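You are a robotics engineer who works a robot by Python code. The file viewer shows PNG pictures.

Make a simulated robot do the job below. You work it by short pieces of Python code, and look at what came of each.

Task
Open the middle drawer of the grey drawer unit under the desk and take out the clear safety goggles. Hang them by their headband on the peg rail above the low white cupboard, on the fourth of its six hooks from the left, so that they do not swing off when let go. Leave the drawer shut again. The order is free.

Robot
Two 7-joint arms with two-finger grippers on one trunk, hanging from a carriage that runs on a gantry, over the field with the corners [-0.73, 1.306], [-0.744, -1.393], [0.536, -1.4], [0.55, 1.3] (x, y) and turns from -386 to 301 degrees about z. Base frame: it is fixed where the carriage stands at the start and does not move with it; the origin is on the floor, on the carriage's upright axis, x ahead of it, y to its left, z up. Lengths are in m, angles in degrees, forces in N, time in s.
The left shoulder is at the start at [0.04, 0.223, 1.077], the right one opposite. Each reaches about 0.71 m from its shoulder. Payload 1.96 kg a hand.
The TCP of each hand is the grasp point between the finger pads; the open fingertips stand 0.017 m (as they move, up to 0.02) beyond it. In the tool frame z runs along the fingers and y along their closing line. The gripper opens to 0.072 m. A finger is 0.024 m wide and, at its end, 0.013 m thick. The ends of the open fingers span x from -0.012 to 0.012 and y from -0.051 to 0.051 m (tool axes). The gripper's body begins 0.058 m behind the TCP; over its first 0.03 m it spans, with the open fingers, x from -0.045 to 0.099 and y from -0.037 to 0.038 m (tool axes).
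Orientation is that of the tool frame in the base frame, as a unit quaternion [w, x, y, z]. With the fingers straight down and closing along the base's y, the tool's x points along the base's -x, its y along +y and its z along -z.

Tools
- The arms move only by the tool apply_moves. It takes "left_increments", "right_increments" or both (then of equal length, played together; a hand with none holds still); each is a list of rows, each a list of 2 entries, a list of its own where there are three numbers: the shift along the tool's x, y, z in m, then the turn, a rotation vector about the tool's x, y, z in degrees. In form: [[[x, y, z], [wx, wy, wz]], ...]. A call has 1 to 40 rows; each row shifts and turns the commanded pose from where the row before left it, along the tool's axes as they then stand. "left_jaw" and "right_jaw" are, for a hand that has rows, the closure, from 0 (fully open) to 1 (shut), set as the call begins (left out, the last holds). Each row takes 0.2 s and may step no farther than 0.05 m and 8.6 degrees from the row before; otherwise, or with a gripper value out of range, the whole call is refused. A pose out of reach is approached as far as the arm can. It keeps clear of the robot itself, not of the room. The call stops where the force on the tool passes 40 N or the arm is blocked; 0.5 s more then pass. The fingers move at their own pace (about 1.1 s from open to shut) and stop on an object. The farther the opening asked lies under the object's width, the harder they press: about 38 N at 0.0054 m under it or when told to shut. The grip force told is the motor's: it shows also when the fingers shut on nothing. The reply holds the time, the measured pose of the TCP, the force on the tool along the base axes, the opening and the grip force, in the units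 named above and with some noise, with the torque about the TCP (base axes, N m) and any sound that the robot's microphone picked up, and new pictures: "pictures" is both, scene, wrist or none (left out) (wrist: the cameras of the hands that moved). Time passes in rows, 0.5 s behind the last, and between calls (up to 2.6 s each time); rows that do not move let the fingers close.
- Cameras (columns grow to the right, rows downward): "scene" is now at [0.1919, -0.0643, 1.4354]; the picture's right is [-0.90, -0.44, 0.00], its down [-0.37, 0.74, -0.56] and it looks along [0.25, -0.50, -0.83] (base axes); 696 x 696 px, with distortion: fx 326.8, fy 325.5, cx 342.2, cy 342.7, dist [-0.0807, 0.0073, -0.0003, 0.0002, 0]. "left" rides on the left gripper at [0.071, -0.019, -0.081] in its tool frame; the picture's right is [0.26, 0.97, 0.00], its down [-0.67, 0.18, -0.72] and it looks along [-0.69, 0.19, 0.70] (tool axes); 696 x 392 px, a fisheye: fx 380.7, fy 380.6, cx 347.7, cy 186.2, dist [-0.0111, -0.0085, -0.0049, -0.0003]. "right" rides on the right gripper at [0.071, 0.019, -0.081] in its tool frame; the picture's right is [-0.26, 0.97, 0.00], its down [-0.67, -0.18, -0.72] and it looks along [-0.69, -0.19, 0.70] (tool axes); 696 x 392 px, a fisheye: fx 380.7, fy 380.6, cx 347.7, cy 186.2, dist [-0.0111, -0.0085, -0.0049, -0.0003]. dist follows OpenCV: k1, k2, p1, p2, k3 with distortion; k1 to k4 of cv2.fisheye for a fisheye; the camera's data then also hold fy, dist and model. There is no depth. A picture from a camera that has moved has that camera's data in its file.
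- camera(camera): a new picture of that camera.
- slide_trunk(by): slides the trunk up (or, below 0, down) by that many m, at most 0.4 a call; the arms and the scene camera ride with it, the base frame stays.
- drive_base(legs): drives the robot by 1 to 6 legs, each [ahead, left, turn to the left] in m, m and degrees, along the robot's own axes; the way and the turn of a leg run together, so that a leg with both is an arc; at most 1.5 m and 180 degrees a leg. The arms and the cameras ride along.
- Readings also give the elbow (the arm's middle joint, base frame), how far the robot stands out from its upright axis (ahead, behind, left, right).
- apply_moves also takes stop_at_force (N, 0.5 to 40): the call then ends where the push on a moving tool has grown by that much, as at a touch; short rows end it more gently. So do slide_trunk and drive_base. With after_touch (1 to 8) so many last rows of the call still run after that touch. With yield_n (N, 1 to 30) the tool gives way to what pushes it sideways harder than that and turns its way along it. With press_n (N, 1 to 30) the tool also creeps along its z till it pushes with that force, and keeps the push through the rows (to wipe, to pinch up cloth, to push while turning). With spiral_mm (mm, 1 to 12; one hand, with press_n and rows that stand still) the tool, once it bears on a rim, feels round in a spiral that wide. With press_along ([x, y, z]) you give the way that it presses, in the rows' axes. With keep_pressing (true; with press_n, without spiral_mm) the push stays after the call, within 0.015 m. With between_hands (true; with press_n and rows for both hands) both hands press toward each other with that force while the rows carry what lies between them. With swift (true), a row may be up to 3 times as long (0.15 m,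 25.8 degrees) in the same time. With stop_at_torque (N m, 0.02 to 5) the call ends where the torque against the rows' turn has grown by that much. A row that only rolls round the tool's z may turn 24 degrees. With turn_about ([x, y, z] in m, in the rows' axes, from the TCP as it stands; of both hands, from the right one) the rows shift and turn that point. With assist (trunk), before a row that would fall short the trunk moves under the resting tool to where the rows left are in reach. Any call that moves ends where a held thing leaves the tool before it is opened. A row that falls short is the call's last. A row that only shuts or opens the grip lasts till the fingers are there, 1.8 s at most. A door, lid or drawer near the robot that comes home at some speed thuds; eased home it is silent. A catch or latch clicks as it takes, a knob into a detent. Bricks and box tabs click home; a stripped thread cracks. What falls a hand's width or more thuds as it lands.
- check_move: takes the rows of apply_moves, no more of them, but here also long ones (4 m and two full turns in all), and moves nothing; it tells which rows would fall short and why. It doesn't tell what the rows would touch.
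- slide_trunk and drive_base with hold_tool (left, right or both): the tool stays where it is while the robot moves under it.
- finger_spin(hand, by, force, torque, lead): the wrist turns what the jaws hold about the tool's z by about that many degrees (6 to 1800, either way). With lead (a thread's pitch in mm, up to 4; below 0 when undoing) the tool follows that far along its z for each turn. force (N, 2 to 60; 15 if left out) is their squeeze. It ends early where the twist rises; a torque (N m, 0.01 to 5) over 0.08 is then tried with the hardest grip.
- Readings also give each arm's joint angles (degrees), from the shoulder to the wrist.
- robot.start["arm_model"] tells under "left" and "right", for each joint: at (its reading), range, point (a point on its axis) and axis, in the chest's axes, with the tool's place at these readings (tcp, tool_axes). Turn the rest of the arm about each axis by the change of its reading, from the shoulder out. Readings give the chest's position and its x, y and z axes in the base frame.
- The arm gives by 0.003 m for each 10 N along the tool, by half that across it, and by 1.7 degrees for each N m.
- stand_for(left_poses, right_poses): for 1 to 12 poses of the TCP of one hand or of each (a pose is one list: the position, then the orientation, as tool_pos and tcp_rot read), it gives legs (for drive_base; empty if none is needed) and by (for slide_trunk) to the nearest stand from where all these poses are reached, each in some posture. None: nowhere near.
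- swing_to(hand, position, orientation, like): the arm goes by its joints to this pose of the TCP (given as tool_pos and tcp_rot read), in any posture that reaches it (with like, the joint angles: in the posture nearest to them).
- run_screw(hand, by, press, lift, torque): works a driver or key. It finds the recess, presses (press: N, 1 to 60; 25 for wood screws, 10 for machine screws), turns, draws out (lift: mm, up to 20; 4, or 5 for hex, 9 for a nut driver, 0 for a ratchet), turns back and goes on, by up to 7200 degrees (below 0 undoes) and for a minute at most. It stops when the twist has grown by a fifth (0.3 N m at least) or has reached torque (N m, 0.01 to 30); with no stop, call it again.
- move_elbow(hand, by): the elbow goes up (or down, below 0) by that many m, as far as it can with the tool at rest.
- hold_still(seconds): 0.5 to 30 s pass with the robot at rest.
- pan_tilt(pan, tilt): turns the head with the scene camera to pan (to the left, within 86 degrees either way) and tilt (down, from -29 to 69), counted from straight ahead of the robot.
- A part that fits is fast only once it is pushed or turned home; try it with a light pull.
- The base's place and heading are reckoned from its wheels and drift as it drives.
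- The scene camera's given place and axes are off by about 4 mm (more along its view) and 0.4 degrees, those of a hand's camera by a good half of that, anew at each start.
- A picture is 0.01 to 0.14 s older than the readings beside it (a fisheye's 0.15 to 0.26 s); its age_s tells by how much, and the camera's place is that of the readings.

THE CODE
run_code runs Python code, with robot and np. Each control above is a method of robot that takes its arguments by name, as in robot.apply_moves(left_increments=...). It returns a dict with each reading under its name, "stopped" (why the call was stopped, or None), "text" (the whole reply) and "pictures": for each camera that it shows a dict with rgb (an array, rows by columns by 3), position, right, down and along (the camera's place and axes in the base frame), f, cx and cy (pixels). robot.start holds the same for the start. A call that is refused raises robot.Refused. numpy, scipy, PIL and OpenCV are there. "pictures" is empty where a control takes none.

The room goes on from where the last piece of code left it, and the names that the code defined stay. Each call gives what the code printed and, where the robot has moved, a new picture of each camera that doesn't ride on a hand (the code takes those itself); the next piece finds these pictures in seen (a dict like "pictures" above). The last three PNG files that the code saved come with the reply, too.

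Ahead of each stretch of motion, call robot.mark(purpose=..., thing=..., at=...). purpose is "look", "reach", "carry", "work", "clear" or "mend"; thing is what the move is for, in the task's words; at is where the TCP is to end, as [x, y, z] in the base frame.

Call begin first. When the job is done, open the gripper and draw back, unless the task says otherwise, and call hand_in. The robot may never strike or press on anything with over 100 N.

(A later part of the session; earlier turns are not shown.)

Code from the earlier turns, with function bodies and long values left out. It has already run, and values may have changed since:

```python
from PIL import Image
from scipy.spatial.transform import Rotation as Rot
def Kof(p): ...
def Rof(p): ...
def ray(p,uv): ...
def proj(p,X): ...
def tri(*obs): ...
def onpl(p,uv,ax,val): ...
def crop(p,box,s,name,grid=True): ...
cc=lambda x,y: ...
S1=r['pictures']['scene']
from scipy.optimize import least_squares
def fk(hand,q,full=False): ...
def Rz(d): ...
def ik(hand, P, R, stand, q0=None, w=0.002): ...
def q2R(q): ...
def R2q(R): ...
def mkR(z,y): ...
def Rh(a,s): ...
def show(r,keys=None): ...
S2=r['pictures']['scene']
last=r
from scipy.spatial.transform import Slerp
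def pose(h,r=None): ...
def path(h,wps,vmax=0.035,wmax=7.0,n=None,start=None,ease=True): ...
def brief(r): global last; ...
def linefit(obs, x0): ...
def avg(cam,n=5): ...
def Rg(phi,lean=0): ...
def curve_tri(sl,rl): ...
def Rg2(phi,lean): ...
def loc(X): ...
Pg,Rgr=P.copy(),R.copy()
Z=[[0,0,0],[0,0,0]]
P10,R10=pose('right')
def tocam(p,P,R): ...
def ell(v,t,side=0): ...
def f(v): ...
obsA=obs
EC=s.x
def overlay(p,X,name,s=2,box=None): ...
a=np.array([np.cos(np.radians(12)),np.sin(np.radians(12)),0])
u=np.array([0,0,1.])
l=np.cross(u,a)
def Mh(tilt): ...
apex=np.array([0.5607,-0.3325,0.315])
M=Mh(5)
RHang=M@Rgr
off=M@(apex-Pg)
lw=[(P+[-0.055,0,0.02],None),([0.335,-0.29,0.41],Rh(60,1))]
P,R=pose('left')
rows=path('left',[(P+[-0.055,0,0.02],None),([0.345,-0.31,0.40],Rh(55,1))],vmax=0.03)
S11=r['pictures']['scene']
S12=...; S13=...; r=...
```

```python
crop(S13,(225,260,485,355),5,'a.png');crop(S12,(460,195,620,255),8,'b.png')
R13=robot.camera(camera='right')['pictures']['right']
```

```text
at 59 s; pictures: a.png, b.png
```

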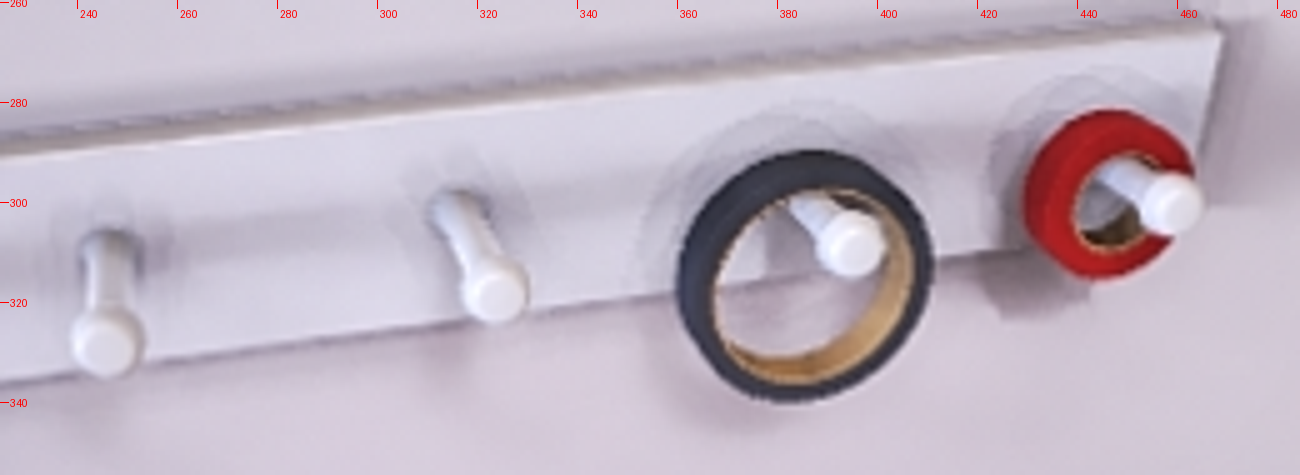

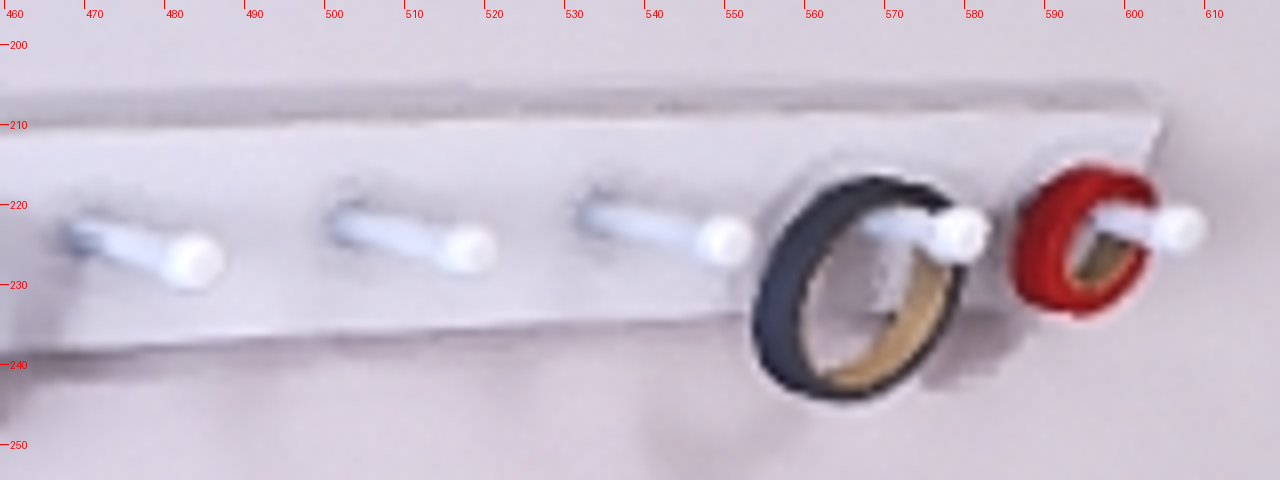

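```python
print('knob4',tri((S13,(323.7,317.5)),(S12,(549.8,224.6))),tri((S13,(323.7,317.5)),(S12,(549.8,224.6)),(S2,(322.3,248.5)),(S1,(365.3,241.3))))
print('knob3',tri((S13,(246,328)),(S12,(517.8,225.6))),'knob5',tri((S13,(394.7,308)),(S12,(579.5,223.6))))
print('root4',tri((S13,(316.3,301.5)),(S12,(533.5,221))),'root3',tri((S13,(246.3,309.5)),(S12,(502.5,222))))
print('board corner',tri((S13,(468.5,266.5)),(S12,(604.5,209))))
print('tape front inner centre',tri((S13,(387,316.5)),(S12,(569.3,232))))
for x in (1.215,1.225): print([onpl(S13,uv,0,x) for uv in [(362,320),(411,312),(384,340)]])
```

```text
knob4 (array([ 1.1831, -1.2961,  1.355 ]), [0.0004, 0.0004]) (array([ 1.1806, -1.2945,  1.3585]), [0.0015, 0.0031, 0.0027, 0.003])
knob3 (array([ 1.1831, -1.1697,  1.3556]), [0.0001, 0.0001]) knob5 (array([ 1.1823, -1.4219,  1.3553]), [0.0007, 0.0007])
root4 (array([ 1.2585, -1.2975,  1.3451]), [0.0003, 0.0003]) root3 (array([ 1.2589, -1.1701,  1.3462]), [0.0006, 0.0006])
board corner (array([ 1.2613, -1.6124,  1.3816]), [0.0009, 0.0009])
tape front inner centre (array([ 1.2127, -1.4231,  1.3181]), [0.0023, 0.0023])
[array([ 1.215 , -1.3736,  1.3191]), array([ 1.215 , -1.4715,  1.322 ]), array([ 1.215 , -1.4211,  1.2651])]
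[array([ 1.225 , -1.377 ,  1.3125]), array([ 1.225 , -1.4769,  1.3154]), array([ 1.225 , -1.4254,  1.2574])]
at 59 s; pictures: none, as the robot has not moved
```

```python
Aend=np.array([1.213,-1.296,1.360]);Tend=Aend-off;Tpre=Tend+[-0.085,0.005,0.036];print(Tend,Tpre)
rows=path('right',[(Tpre,RHang)],vmax=0.03,wmax=6)
c=robot.check_move(right_increments=rows)['text'];print(len(rows),c)
if c.startswith('every'):
    robot.mark(purpose="carry",thing="clear safety goggles",at=Tend.tolist())
    r=robot.apply_moves(right_increments=rows);brief(r)
    S14=avg('scene',3);R14=avg('right',3);P14,Rr14=pose('right')
    def held(X,P=None,R=None):
        if P is None: P,R=pose('right')
        return (np.atleast_2d(X)-Pg)@(R@Rgr.T).T+P
    t=np.linspace(-1.9,1.9,40);BAND=np.r_[ell(EC,t,1),ell(EC,t,-1)]
    PEG=np.array([[1.183,-1.296,1.355],[1.2585,-1.2975,1.345]])
    overlay(S14,np.r_[held(BAND),PEG],'a.png',4,(220,250,480,470));overlay(R14,np.r_[held(BAND),PEG],'b.png',2)
```

```text
[ 1.1848 -1.3258  1.2206] [ 1.0998 -1.3208  1.2566]
18 every row is in reach
stopped: None t 62.6
left [ 0.752  -1.1226  0.9015] z [ 0.5753 -0.0123 -0.8179] y [ 0.8177 -0.0154  0.5754] F [0.0, -0.7, 0.2] w 0.0352 0.0 q [18.6, 26.7, 115.4, 124.3, 52.0, 95.1, -151.1] el [0.6141, -0.869, 1.0241]
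right [ 1.0991 -1.3216  1.2573] z [0.9801 0.1968 0.0251] y [ 0.0868 -0.3118 -0.9462] F [-0.4, -0.1, -1.6] w 0.0455 37.8 q [133.8, 9.0, 18.5, 91.1, -7.1, 44.1, -133.1] el [0.7254, -1.4461, 1.4106]
base [0.4817, -1.184, -0.4] chest [0.4819, -1.1864, 1.2519]
["right joints allow a turn about the tool's z of: [360.0, -80.0]"]
at 63 s; pictures: scene, a.png, b.png
```

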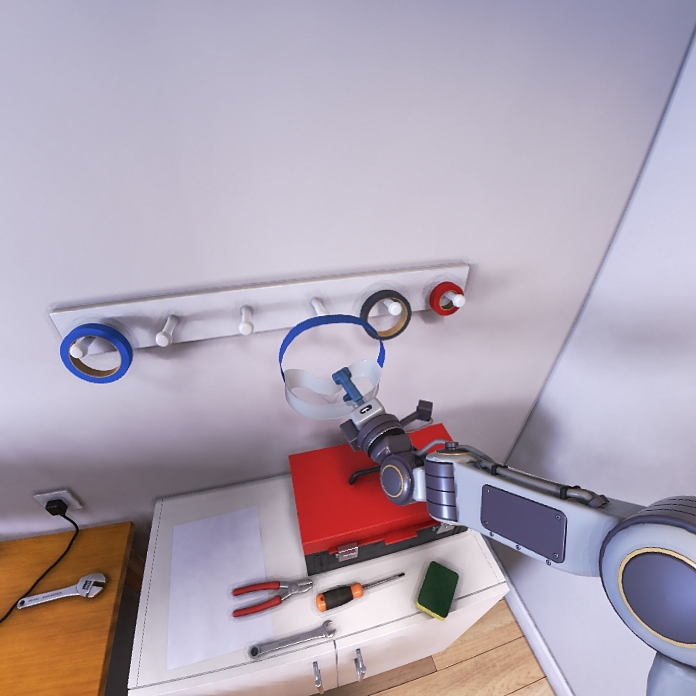

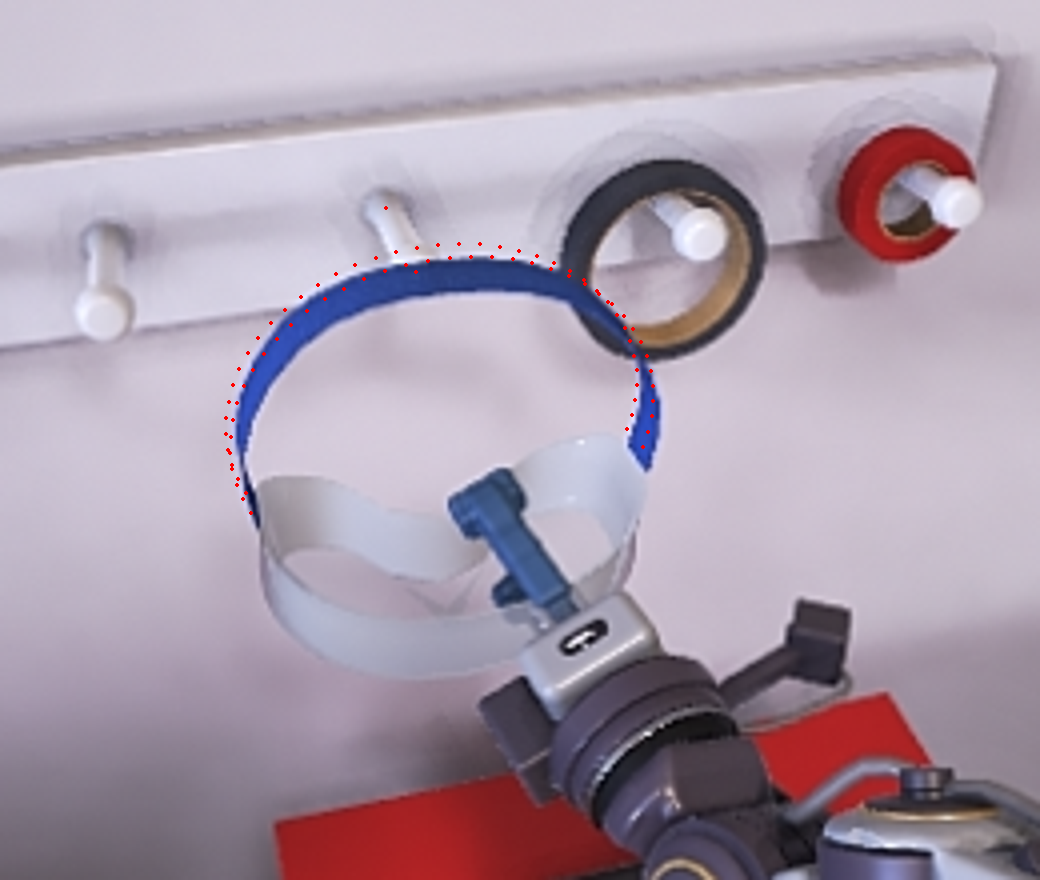

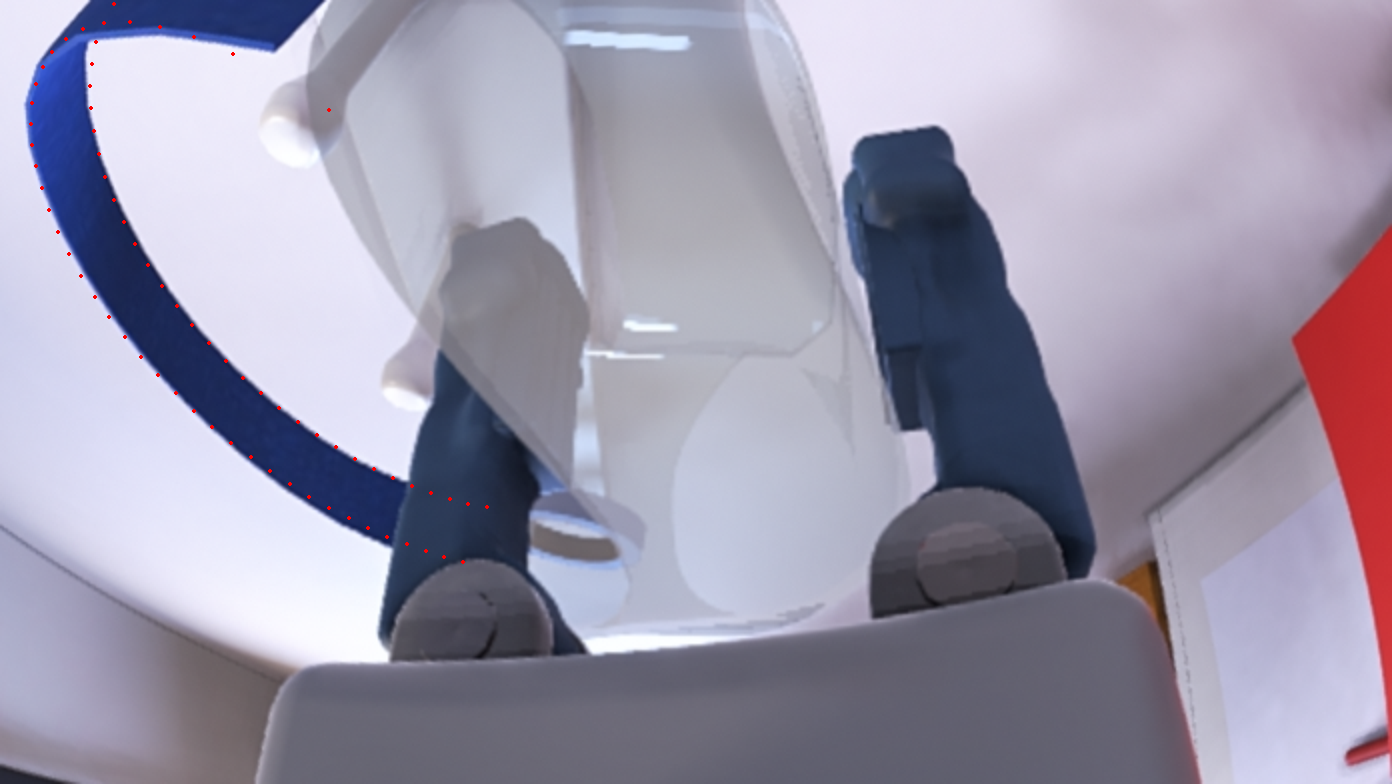

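```python
print('knob4',tri((S13,(323.7,317.5)),(R14,(149,62))),'knob3',tri((S13,(246,328)),(R14,(207,191))))
print('root3',tri((S13,(246.3,309.5)),(R14,(234,122))))
cS14=tocam(S14,P14,Rr14);cR14=tocam(R14,P14,Rr14)
c4=lambda x,y:(220+x/4-.5,250+y/4-.5)
obsC=[(cS14,-1,[c4(*p) for p in [(238,420),(255,355),(310,296),(380,268),(460,256),(540,265),(580,280),(630,445)]]),
(cS14,1,[c4(*p) for p in [(250,440),(272,375),(320,326),(390,299),(460,291),(540,296),(580,312),(660,420),(650,470)]]),
(cR14,1,obsA[2][2]),(cR14,-1,obsA[3][2])]
def ell(v,t,side=0):
    Rm=Rot.from_euler('z',v[3],degrees=True).as_matrix()@Rot.from_euler('yx',v[4:6],degrees=True).as_matrix()
    k=v[9] if len(v)>9 else 0
    return v[:3]+np.c_[v[6]*np.cos(t),v[7]*np.sin(t),np.zeros_like(t)]@Rm.T+side*v[8]*(np.sin(np.radians(k))*a+np.cos(np.radians(k))*u)
obs=obsC
s=least_squares(f,np.r_[EC,0],x_scale=[.01]*3+[5]*3+[.01]*3+[5]);ED=s.x;print(ED,np.abs(f(ED)).max(),np.sqrt(np.mean(f(ED)**2)))
t=np.linspace(-1.9,1.9,41);X=held(ell(ED,t));print('apex',X[np.argmax(X[:,2])],'edges',held(ell(ED,t,1))[20],held(ell(ED,t,-1))[20],'sides',X[np.argmax(X[:,1])],X[np.argmin(X[:,1])])
BAND=np.r_[ell(ED,t,1),ell(ED,t,-1)]
overlay(S14,held(BAND),'a.png',6,(260,290,420,440))
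```

```text
knob4 (array([ 1.1763, -1.2956,  1.3605]), [0.0012, 0.0012]) knob3 (array([ 1.178 , -1.1702,  1.3588]), [0.0001, 0.0001])
root3 (array([ 1.2487, -1.1707,  1.3524]), [0.0001, 0.0001])
[ 0.4999 -0.3493  0.3388  3.8108 19.1144 -1.7243  0.0598  0.0808  0.0105
  0.1582] 0.002279291787432025 0.0010254909356114611
apex [ 1.1238 -1.2893  1.3905] edges [ 1.1134 -1.3045  1.3884] [ 1.1342 -1.3046  1.3901] sides [ 1.1086 -1.2154  1.3357] [ 1.1098 -1.3761  1.3285]
at 63 s; pictures: a.png
```

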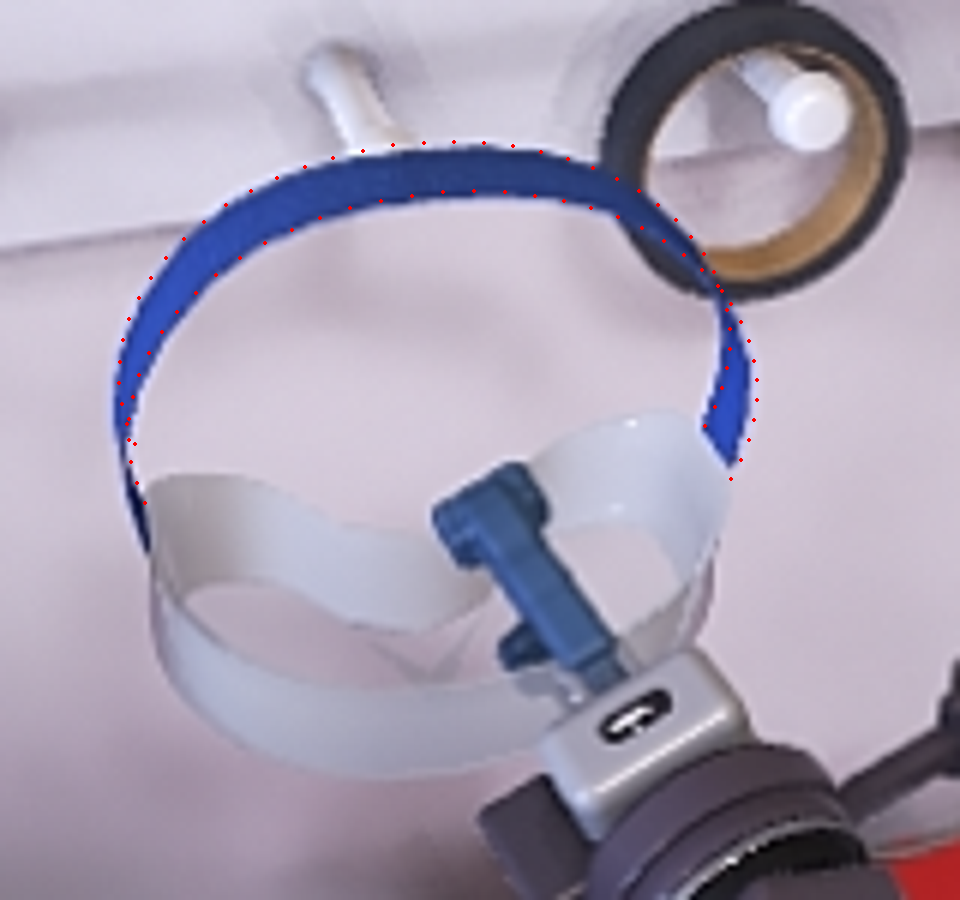

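```python
P,R=pose('right')
T1=np.array([1.182,-1.320,1.240])
rows=path('right',[([1.135,-1.318,1.263],None),([1.178,-1.318,1.259],None),(T1,None)],vmax=0.012)
c=robot.check_move(right_increments=rows)['text'];print(len(rows),c)
if c.startswith('every'):
    robot.mark(purpose="carry",thing="clear safety goggles",at=[1.182,-1.320,1.233])
    r=robot.apply_moves(right_increments=rows);brief(r)
    S15=avg('scene',3);R15=avg('right',3)
    crop(S15,(260,260,420,420),6,'a.png');crop(R15,(0,0,696,392),2,'b.png')
    X=held(ell(ED,t));print('apex',X[np.argmax(X[:,2])])
```

```text
11 every row is in reach
stopped: None t 65.3
left [ 0.752  -1.1225  0.9014] z [ 0.5753 -0.0123 -0.8179] y [ 0.8177 -0.0154  0.5754] F [-0.6, 0.0, 0.5] w 0.0352 0.0 q [18.8, 26.8, 115.0, 124.1, 52.1, 94.9, -150.6] el [0.6157, -0.8707, 1.0259]
right [ 1.1835 -1.3196  1.2392] z [0.9803 0.1959 0.0262] y [ 0.0877 -0.3125 -0.9459] F [-0.3, 0.5, -1.5] w 0.0455 38.2 q [114.3, 3.2, 19.1, 55.3, -7.6, 28.6, -131.1] el [0.7687, -1.4158, 1.3383]
base [0.4817, -1.184, -0.4] chest [0.4814, -1.1868, 1.2524]
["right joints allow a turn about the tool's z of: [360.0, -100.0]"]
apex [ 1.2081 -1.2872  1.3724]
at 65 s; pictures: scene, a.png, b.png
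```

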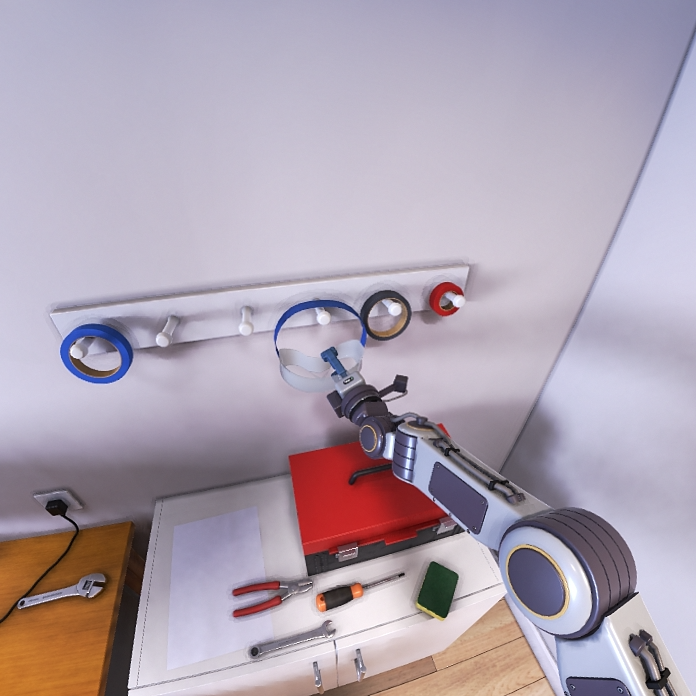

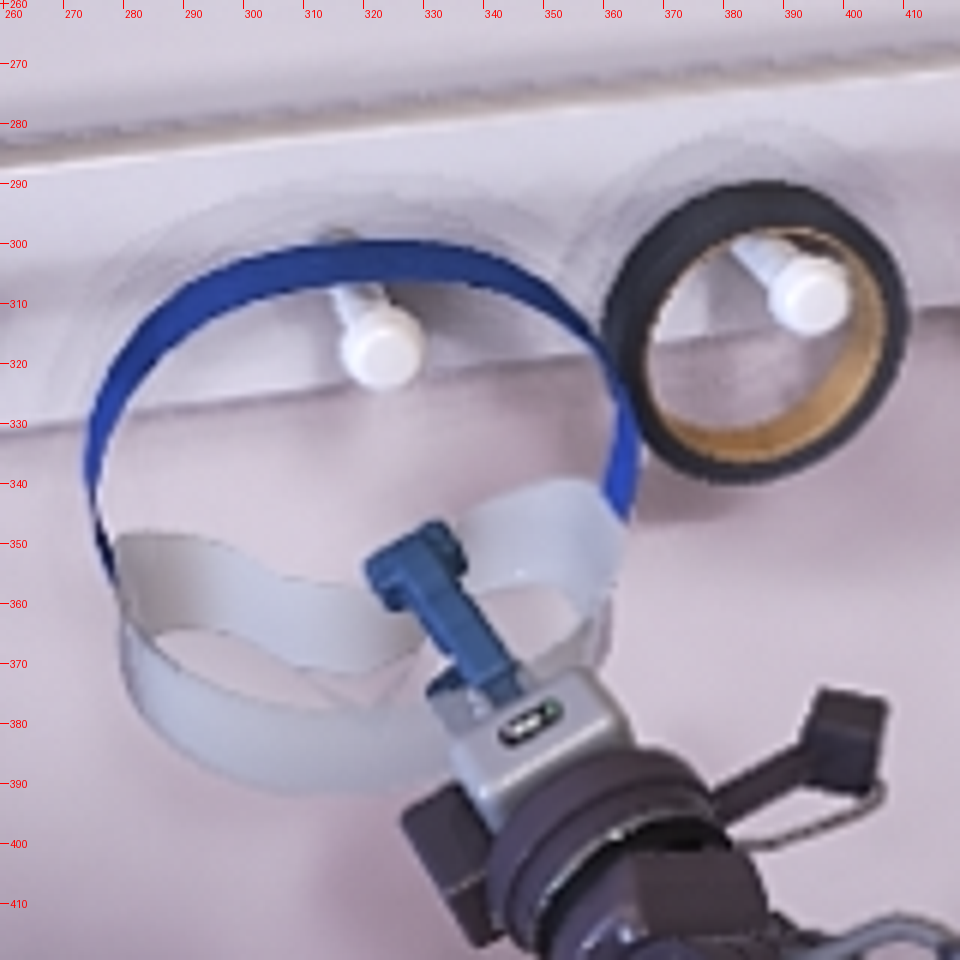

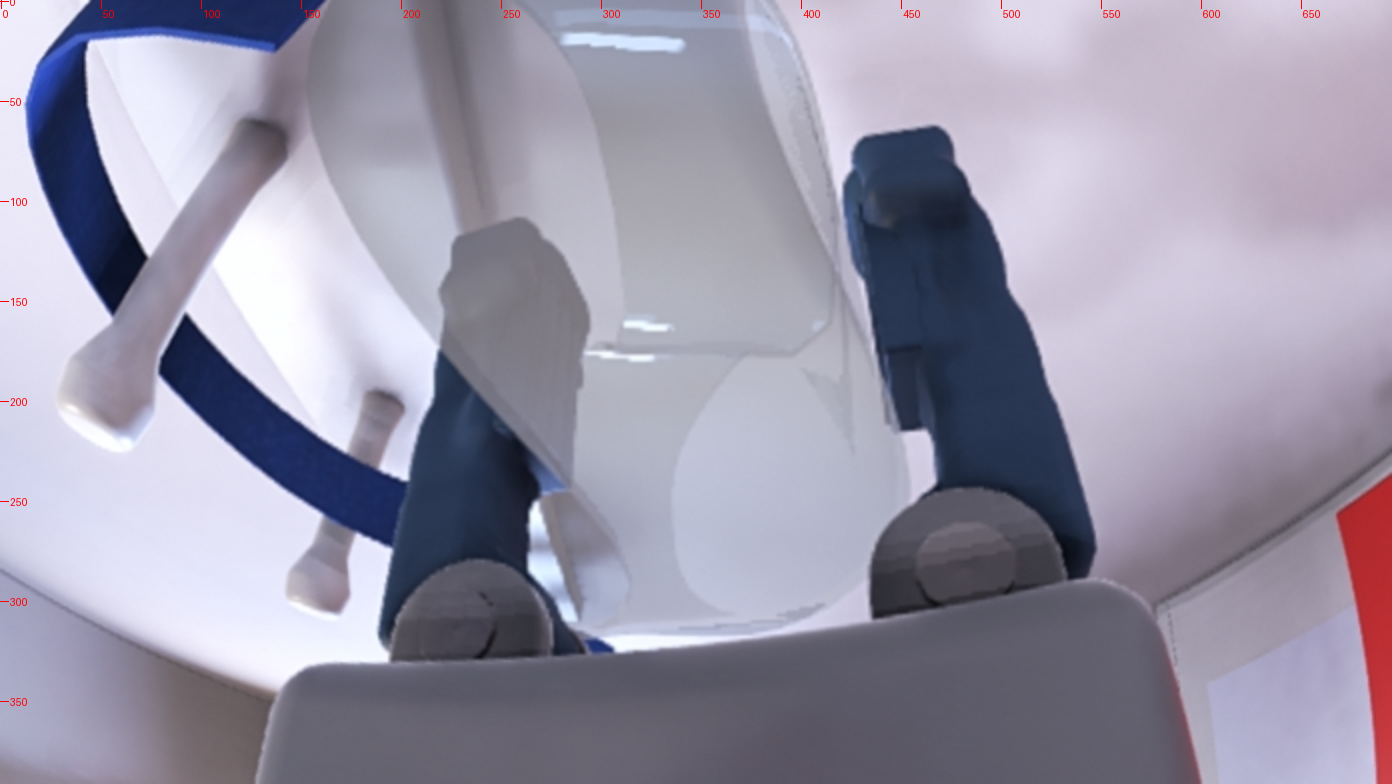

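```python
print('knob',tri((S15,(323.3,317.3)),(R15,(53,198))),'root',tri((S13,(316.3,301.5)),(R15,(130,68))))
P,R=pose('right')
row=[(R.T@np.array([0.0002,-0.0001,-0.0013])).tolist(),[0,0,0]]
r=robot.apply_moves(right_increments=[row]*11,stop_at_force=2.0,pictures='both');brief(r)
crop(r['pictures']['scene'],(260,260,420,420),6,'a.png');crop(r['pictures']['right'],(0,0,696,392),2,'b.png')
```

```text
knob (array([ 1.178 , -1.295 ,  1.3595]), [0.0003, 0.0003]) root (array([ 1.2533, -1.2973,  1.349 ]), [0.0011, 0.0011])
stopped: stopped in row 7 (right hand): the force on the tool changed by as much as was asked; the commanded pose now lies on the row's line, as far along as the tool got t 67.1
left [ 0.7523 -1.1226  0.9015] z [ 0.5753 -0.0123 -0.8179] y [ 0.8177 -0.0154  0.5754] F [0.4, -0.1, -0.1] w 0.0352 0.0 q [18.9, 26.8, 115.0, 124.1, 52.1, 94.9, -150.6] el [0.6157, -0.8707, 1.0259]
right [ 1.1848 -1.3183  1.2332] z [0.9812 0.1914 0.0233] y [ 0.0828 -0.3094 -0.9473] F [1.1, -0.4, 1.3] w 0.0455 38.0 q [113.6, 3.0, 18.9, 54.8, -7.7, 29.0, -130.8] el [0.7666, -1.4184, 1.3363]
base [0.4817, -1.184, -0.4] chest [0.4815, -1.1868, 1.2524]
["right joints allow a turn about the tool's z of: [360.0, -100.0]", "stopped in row 7 (right hand): the force on the tool changed by as much as was asked; the commanded pose now lies on the row's line, as far along as the tool got"]
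at 67 s; pictures: scene, a.png, b.png
```

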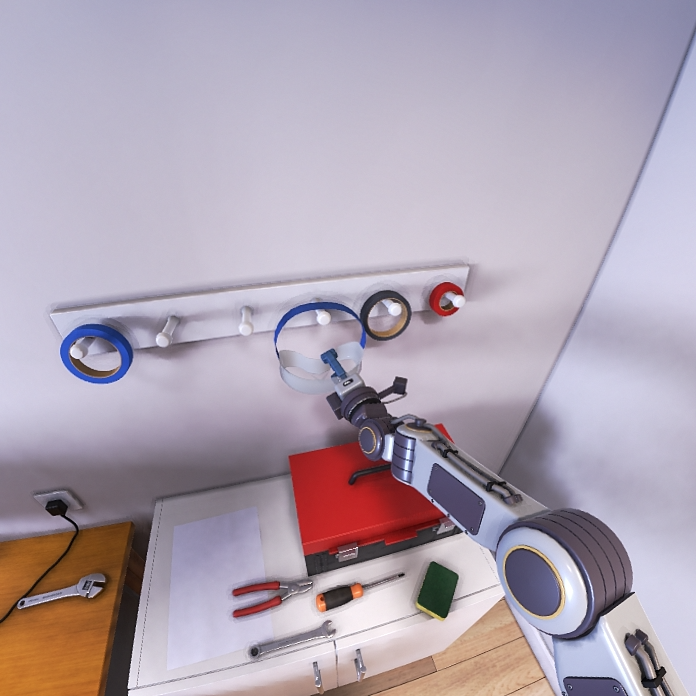

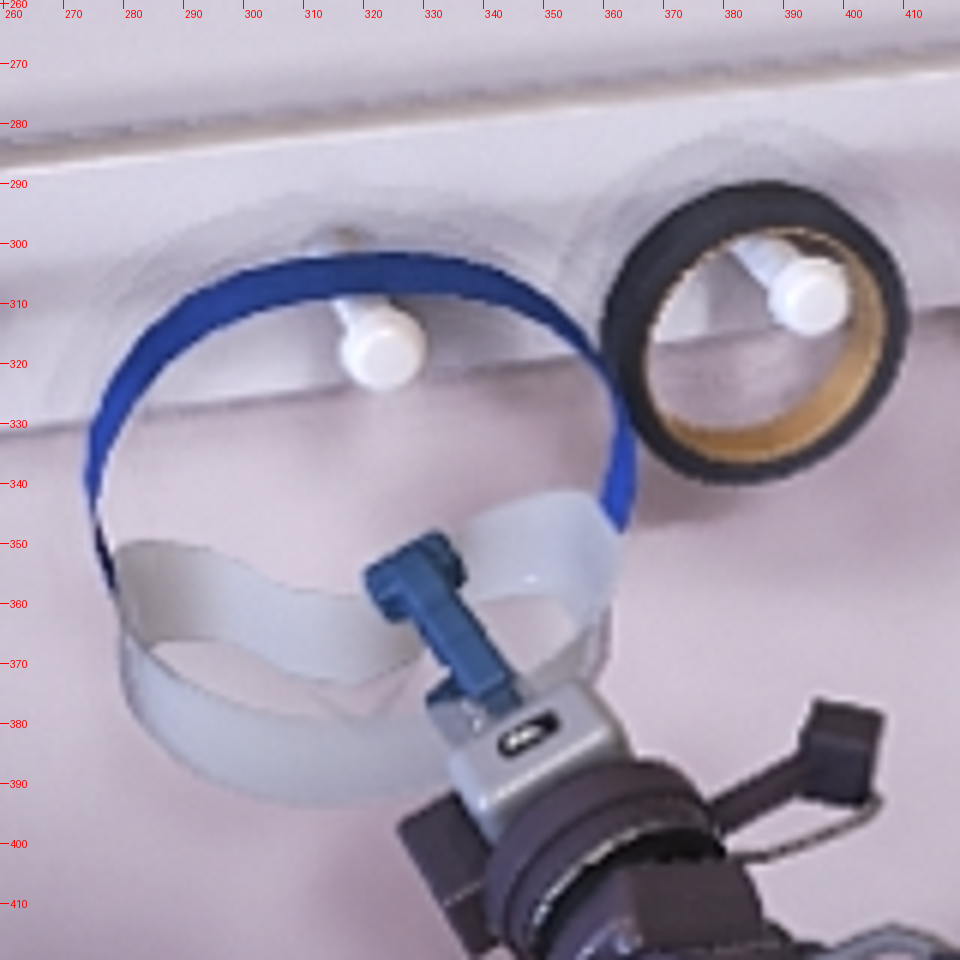

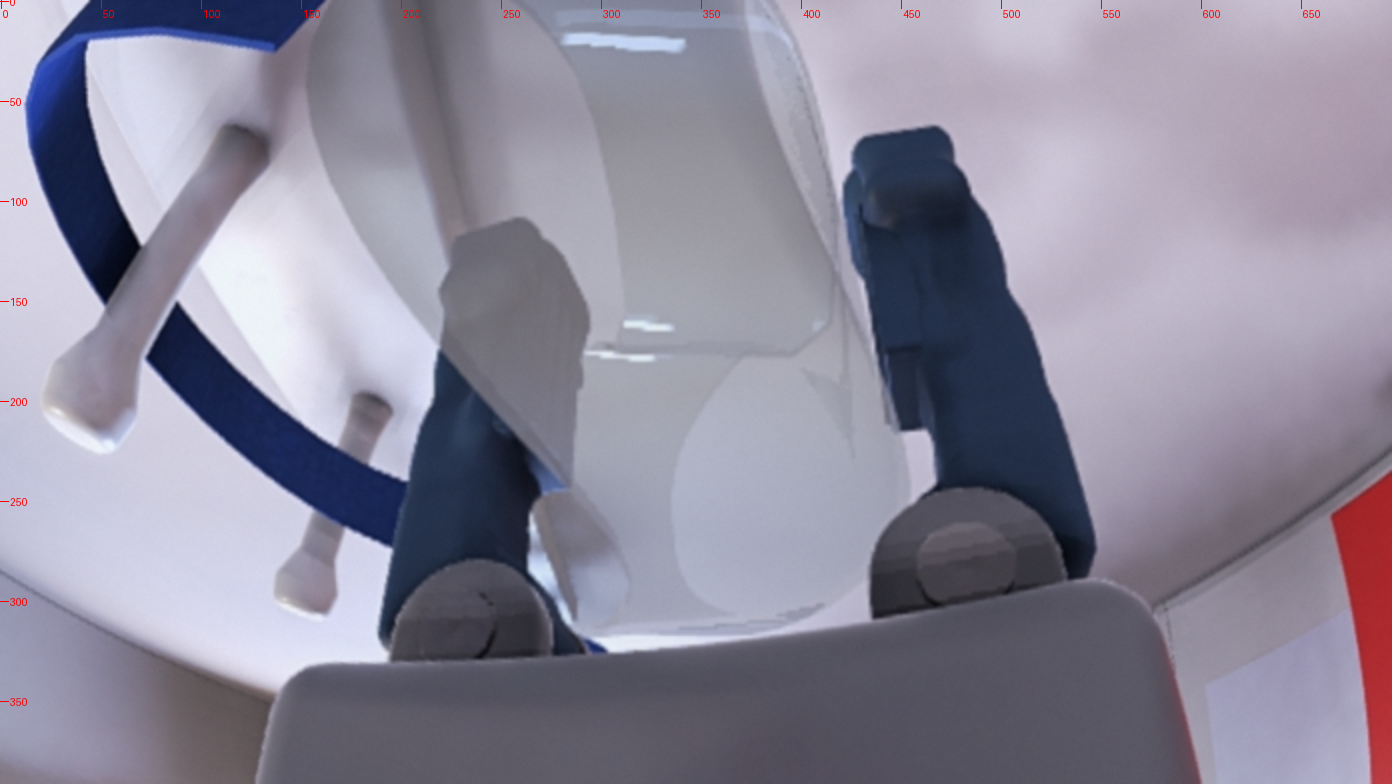

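```python
P,R=pose('right');back=P-0.15*R[:,2]
robot.mark(purpose="clear",thing="clear safety goggles",at=back.tolist())
r=robot.apply_moves(right_increments=[Z],right_jaw=0.0,pictures='both');brief(r)
crop(r['pictures']['scene'],(260,260,420,420),6,'a.png');crop(r['pictures']['right'],(0,0,696,392),2,'b.png')
```

```text
stopped: None t 67.8
left [ 0.7521 -1.1225  0.9015] z [ 0.5753 -0.0123 -0.8179] y [ 0.8177 -0.0154  0.5754] F [-0.4, 0.7, -0.5] w 0.0352 0.2 q [18.8, 26.8, 115.0, 124.1, 52.1, 94.9, -150.6] el [0.6157, -0.8707, 1.0259]
right [ 1.1848 -1.3181  1.2331] z [0.9807 0.1942 0.0209] y [ 0.0831 -0.3179 -0.9445] F [-0.4, 0.3, -0.1] w 0.0718 0.1 q [113.7, 2.9, 18.7, 54.8, -7.6, 28.7, -130.9] el [0.7666, -1.4184, 1.3363]
base [0.4817, -1.184, -0.4] chest [0.4814, -1.1867, 1.2524]
["right joints allow a turn about the tool's z of: [360.0, -100.0]"]
at 68 s; pictures: scene, a.png, b.png
```

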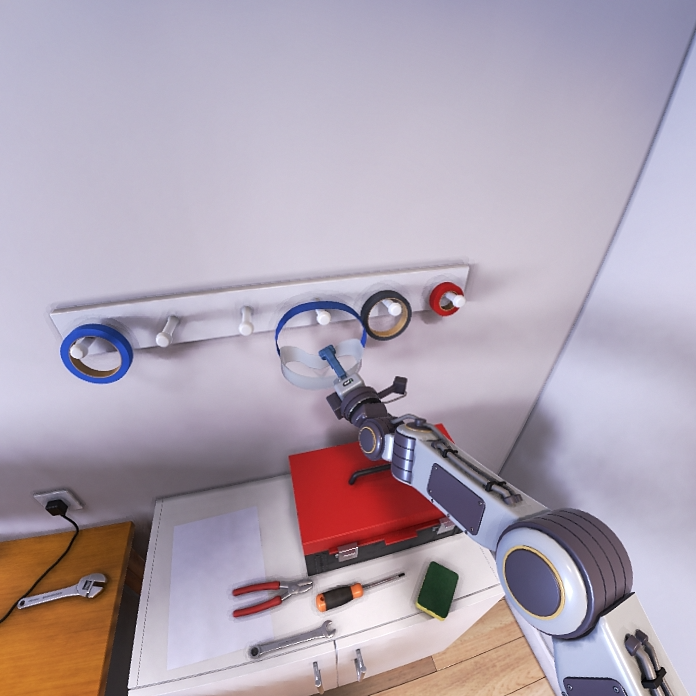

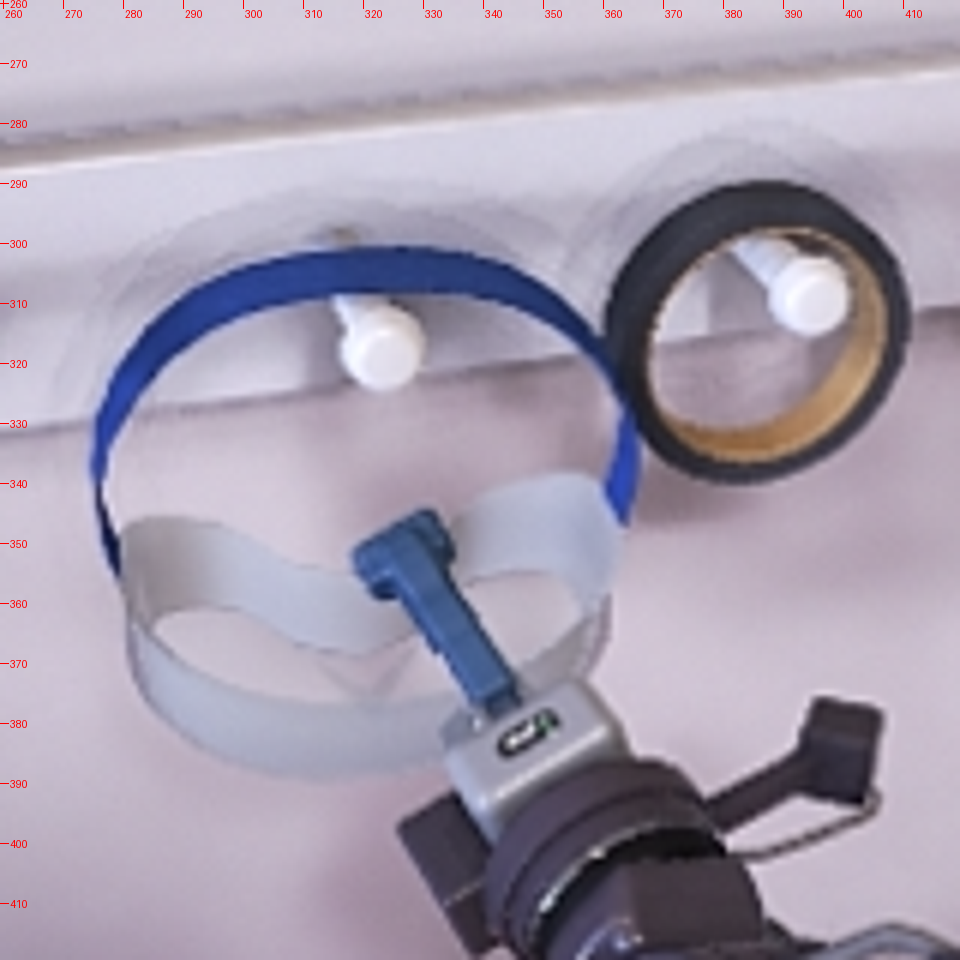

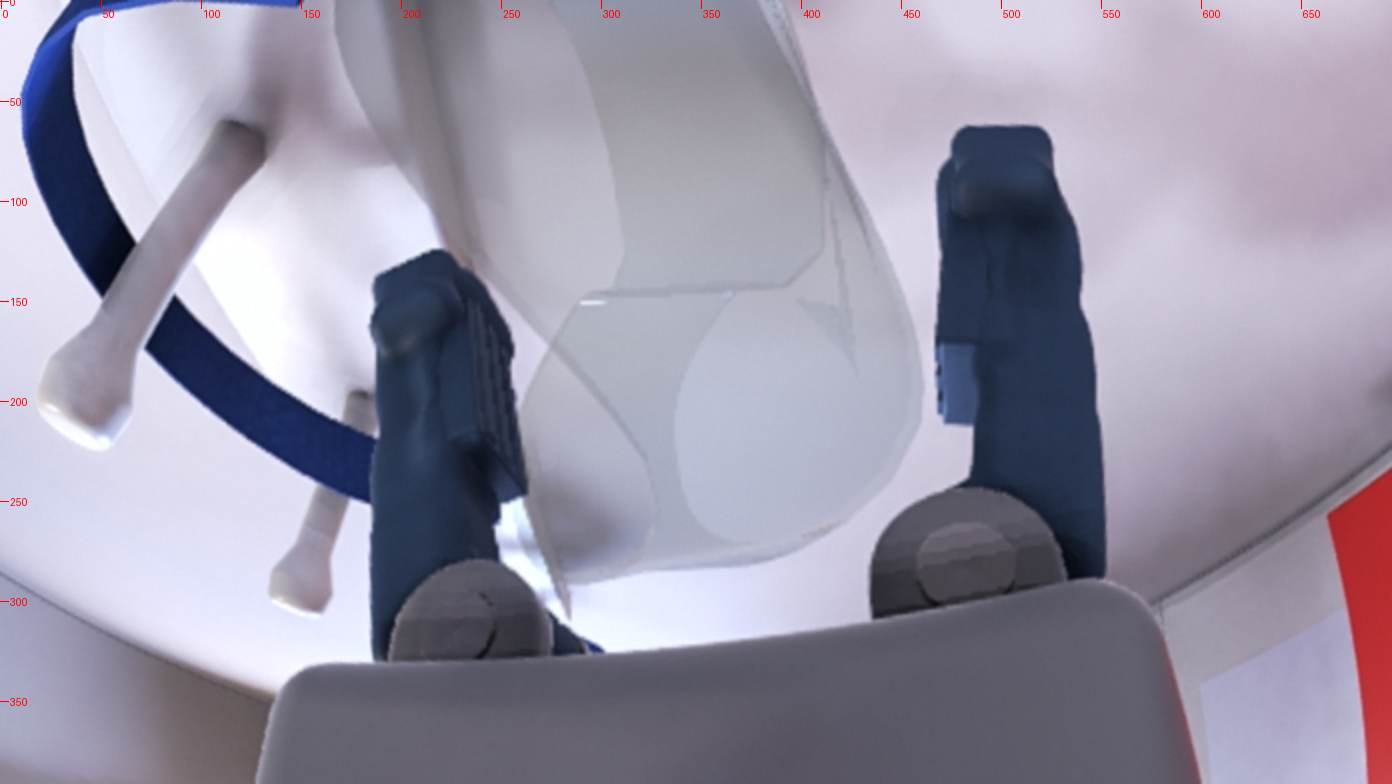

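```python
rows=path('right',[(back,None)],vmax=0.022)
c=robot.check_move(right_increments=rows)['text'];print(c)
if c.startswith('every'):
    r=robot.apply_moves(right_increments=rows,left_increments=[Z]*len(rows),left_jaw=0.0,pictures='scene');brief(r)
    Sa=r['pictures']['scene']
    r=robot.hold_still(seconds=2);brief(r)
    Sb=avg('scene',3);Rb=robot.camera(camera='right')['pictures']['right']
    crop(Sa,(40,250,480,420),3,'a.png');crop(Sb,(40,250,480,420),3,'b.png');crop(Rb,(0,0,696,392),1.5,'c.png')
```

```text
every row is in reach
stopped: None t 70.3
left [ 0.752  -1.1225  0.9014] z [ 0.5753 -0.0123 -0.8179] y [ 0.8177 -0.0154  0.5754] F [-0.6, 0.2, 0.6] w 0.072 0.1 q [19.2, 26.9, 114.5, 123.9, 52.3, 94.7, -150.0] el [0.6168, -0.8662, 1.0273]
right [ 1.0372 -1.3492  1.2288] z [0.9807 0.1942 0.0209] y [ 0.0831 -0.3179 -0.9445] F [-0.4, 1.0, 0.1] w 0.0718 0.1 q [139.6, 10.9, 8.4, 110.0, -22.2, 55.9, -141.5] el [0.7092, -1.457, 1.4335]
base [0.4817, -1.184, -0.4] chest [0.4811, -1.186, 1.2537]
["left joints allow a turn about the tool's z of: [30.0, -360.0]", "right joints allow a turn about the tool's z of: [360.0, -70.0]"]
stopped: None t 72.3
left [ 0.7521 -1.1225  0.9014] z [ 0.5753 -0.0123 -0.8179] y [ 0.8177 -0.0154  0.5754] F [-0.2, -0.2, 0.2] w 0.072 0.0 q [19.2, 26.9, 114.6, 123.9, 52.3, 94.7, -150.1] el [0.6168, -0.8662, 1.0273]
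right [ 1.0372 -1.3491  1.2289] z [0.9807 0.1942 0.0209] y [ 0.0831 -0.3179 -0.9445] F [0.0, -0.7, 0.3] w 0.0718 0.0 q [139.6, 10.8, 8.3, 110.0, -22.4, 55.9, -141.6] el [0.7092, -1.457, 1.4335]
base [0.4817, -1.184, -0.4] chest [0.4811, -1.1861, 1.2537]
[]
at 72 s; pictures: scene, a.png, b.png, c.png
```

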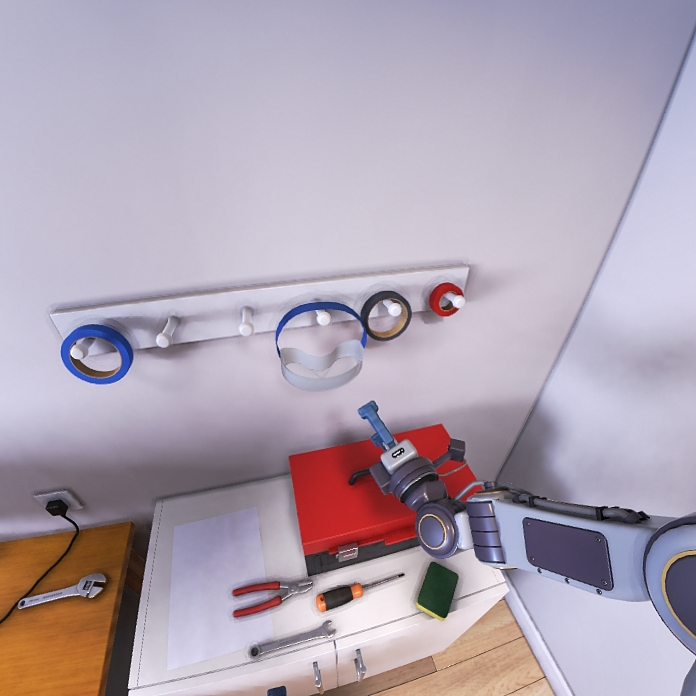

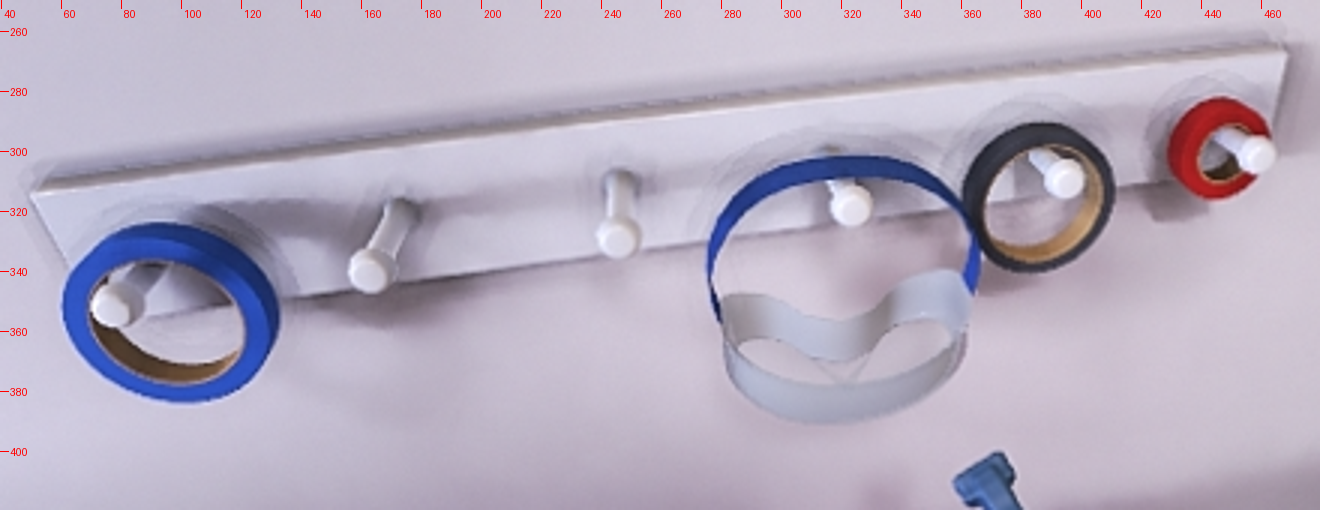

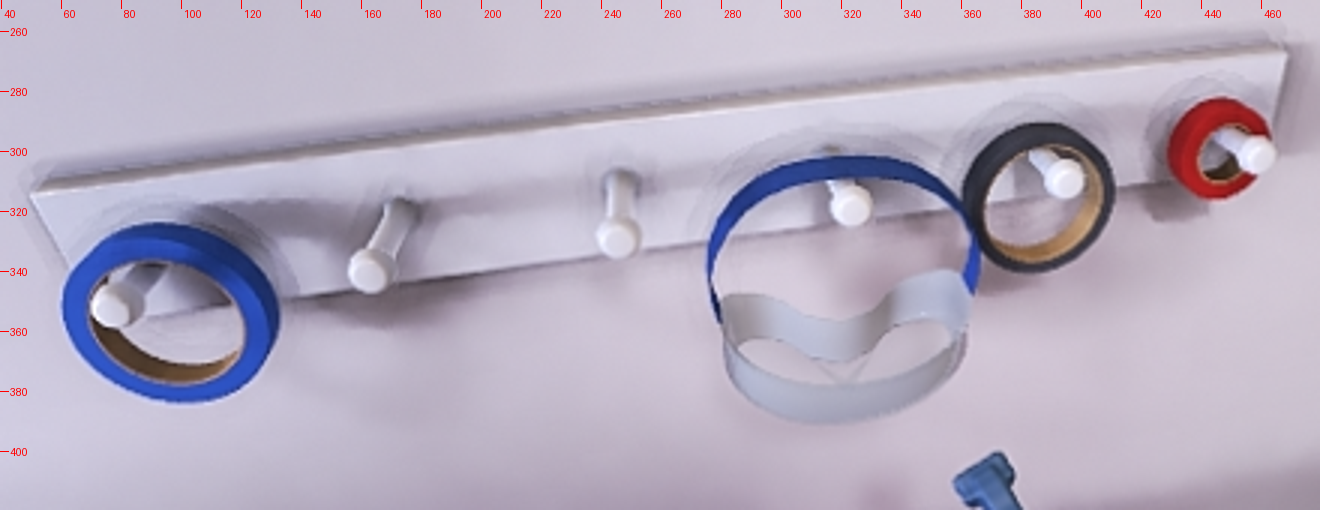

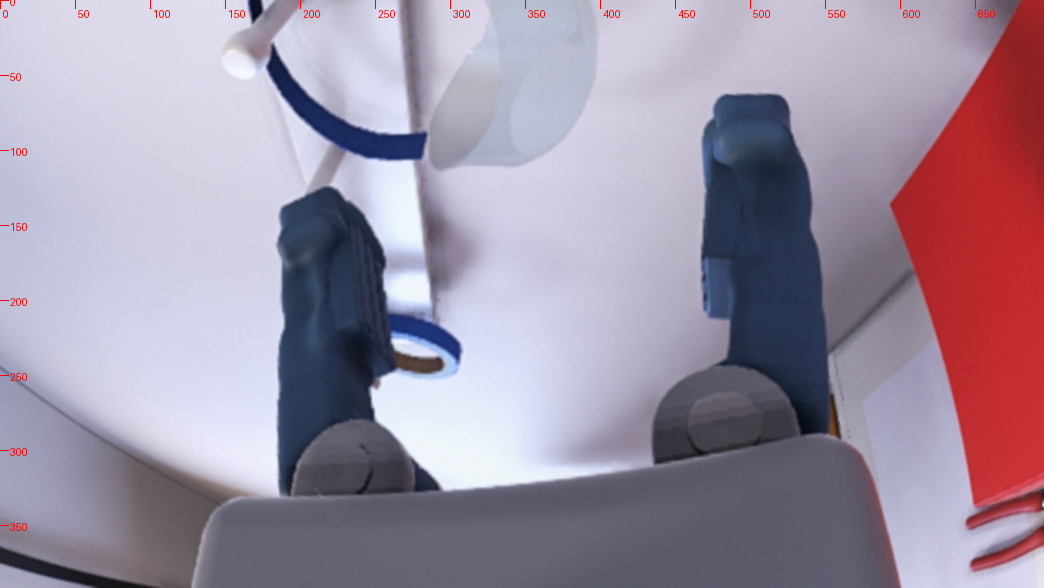

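Request:
hand_in()

```text
Handed in.
```

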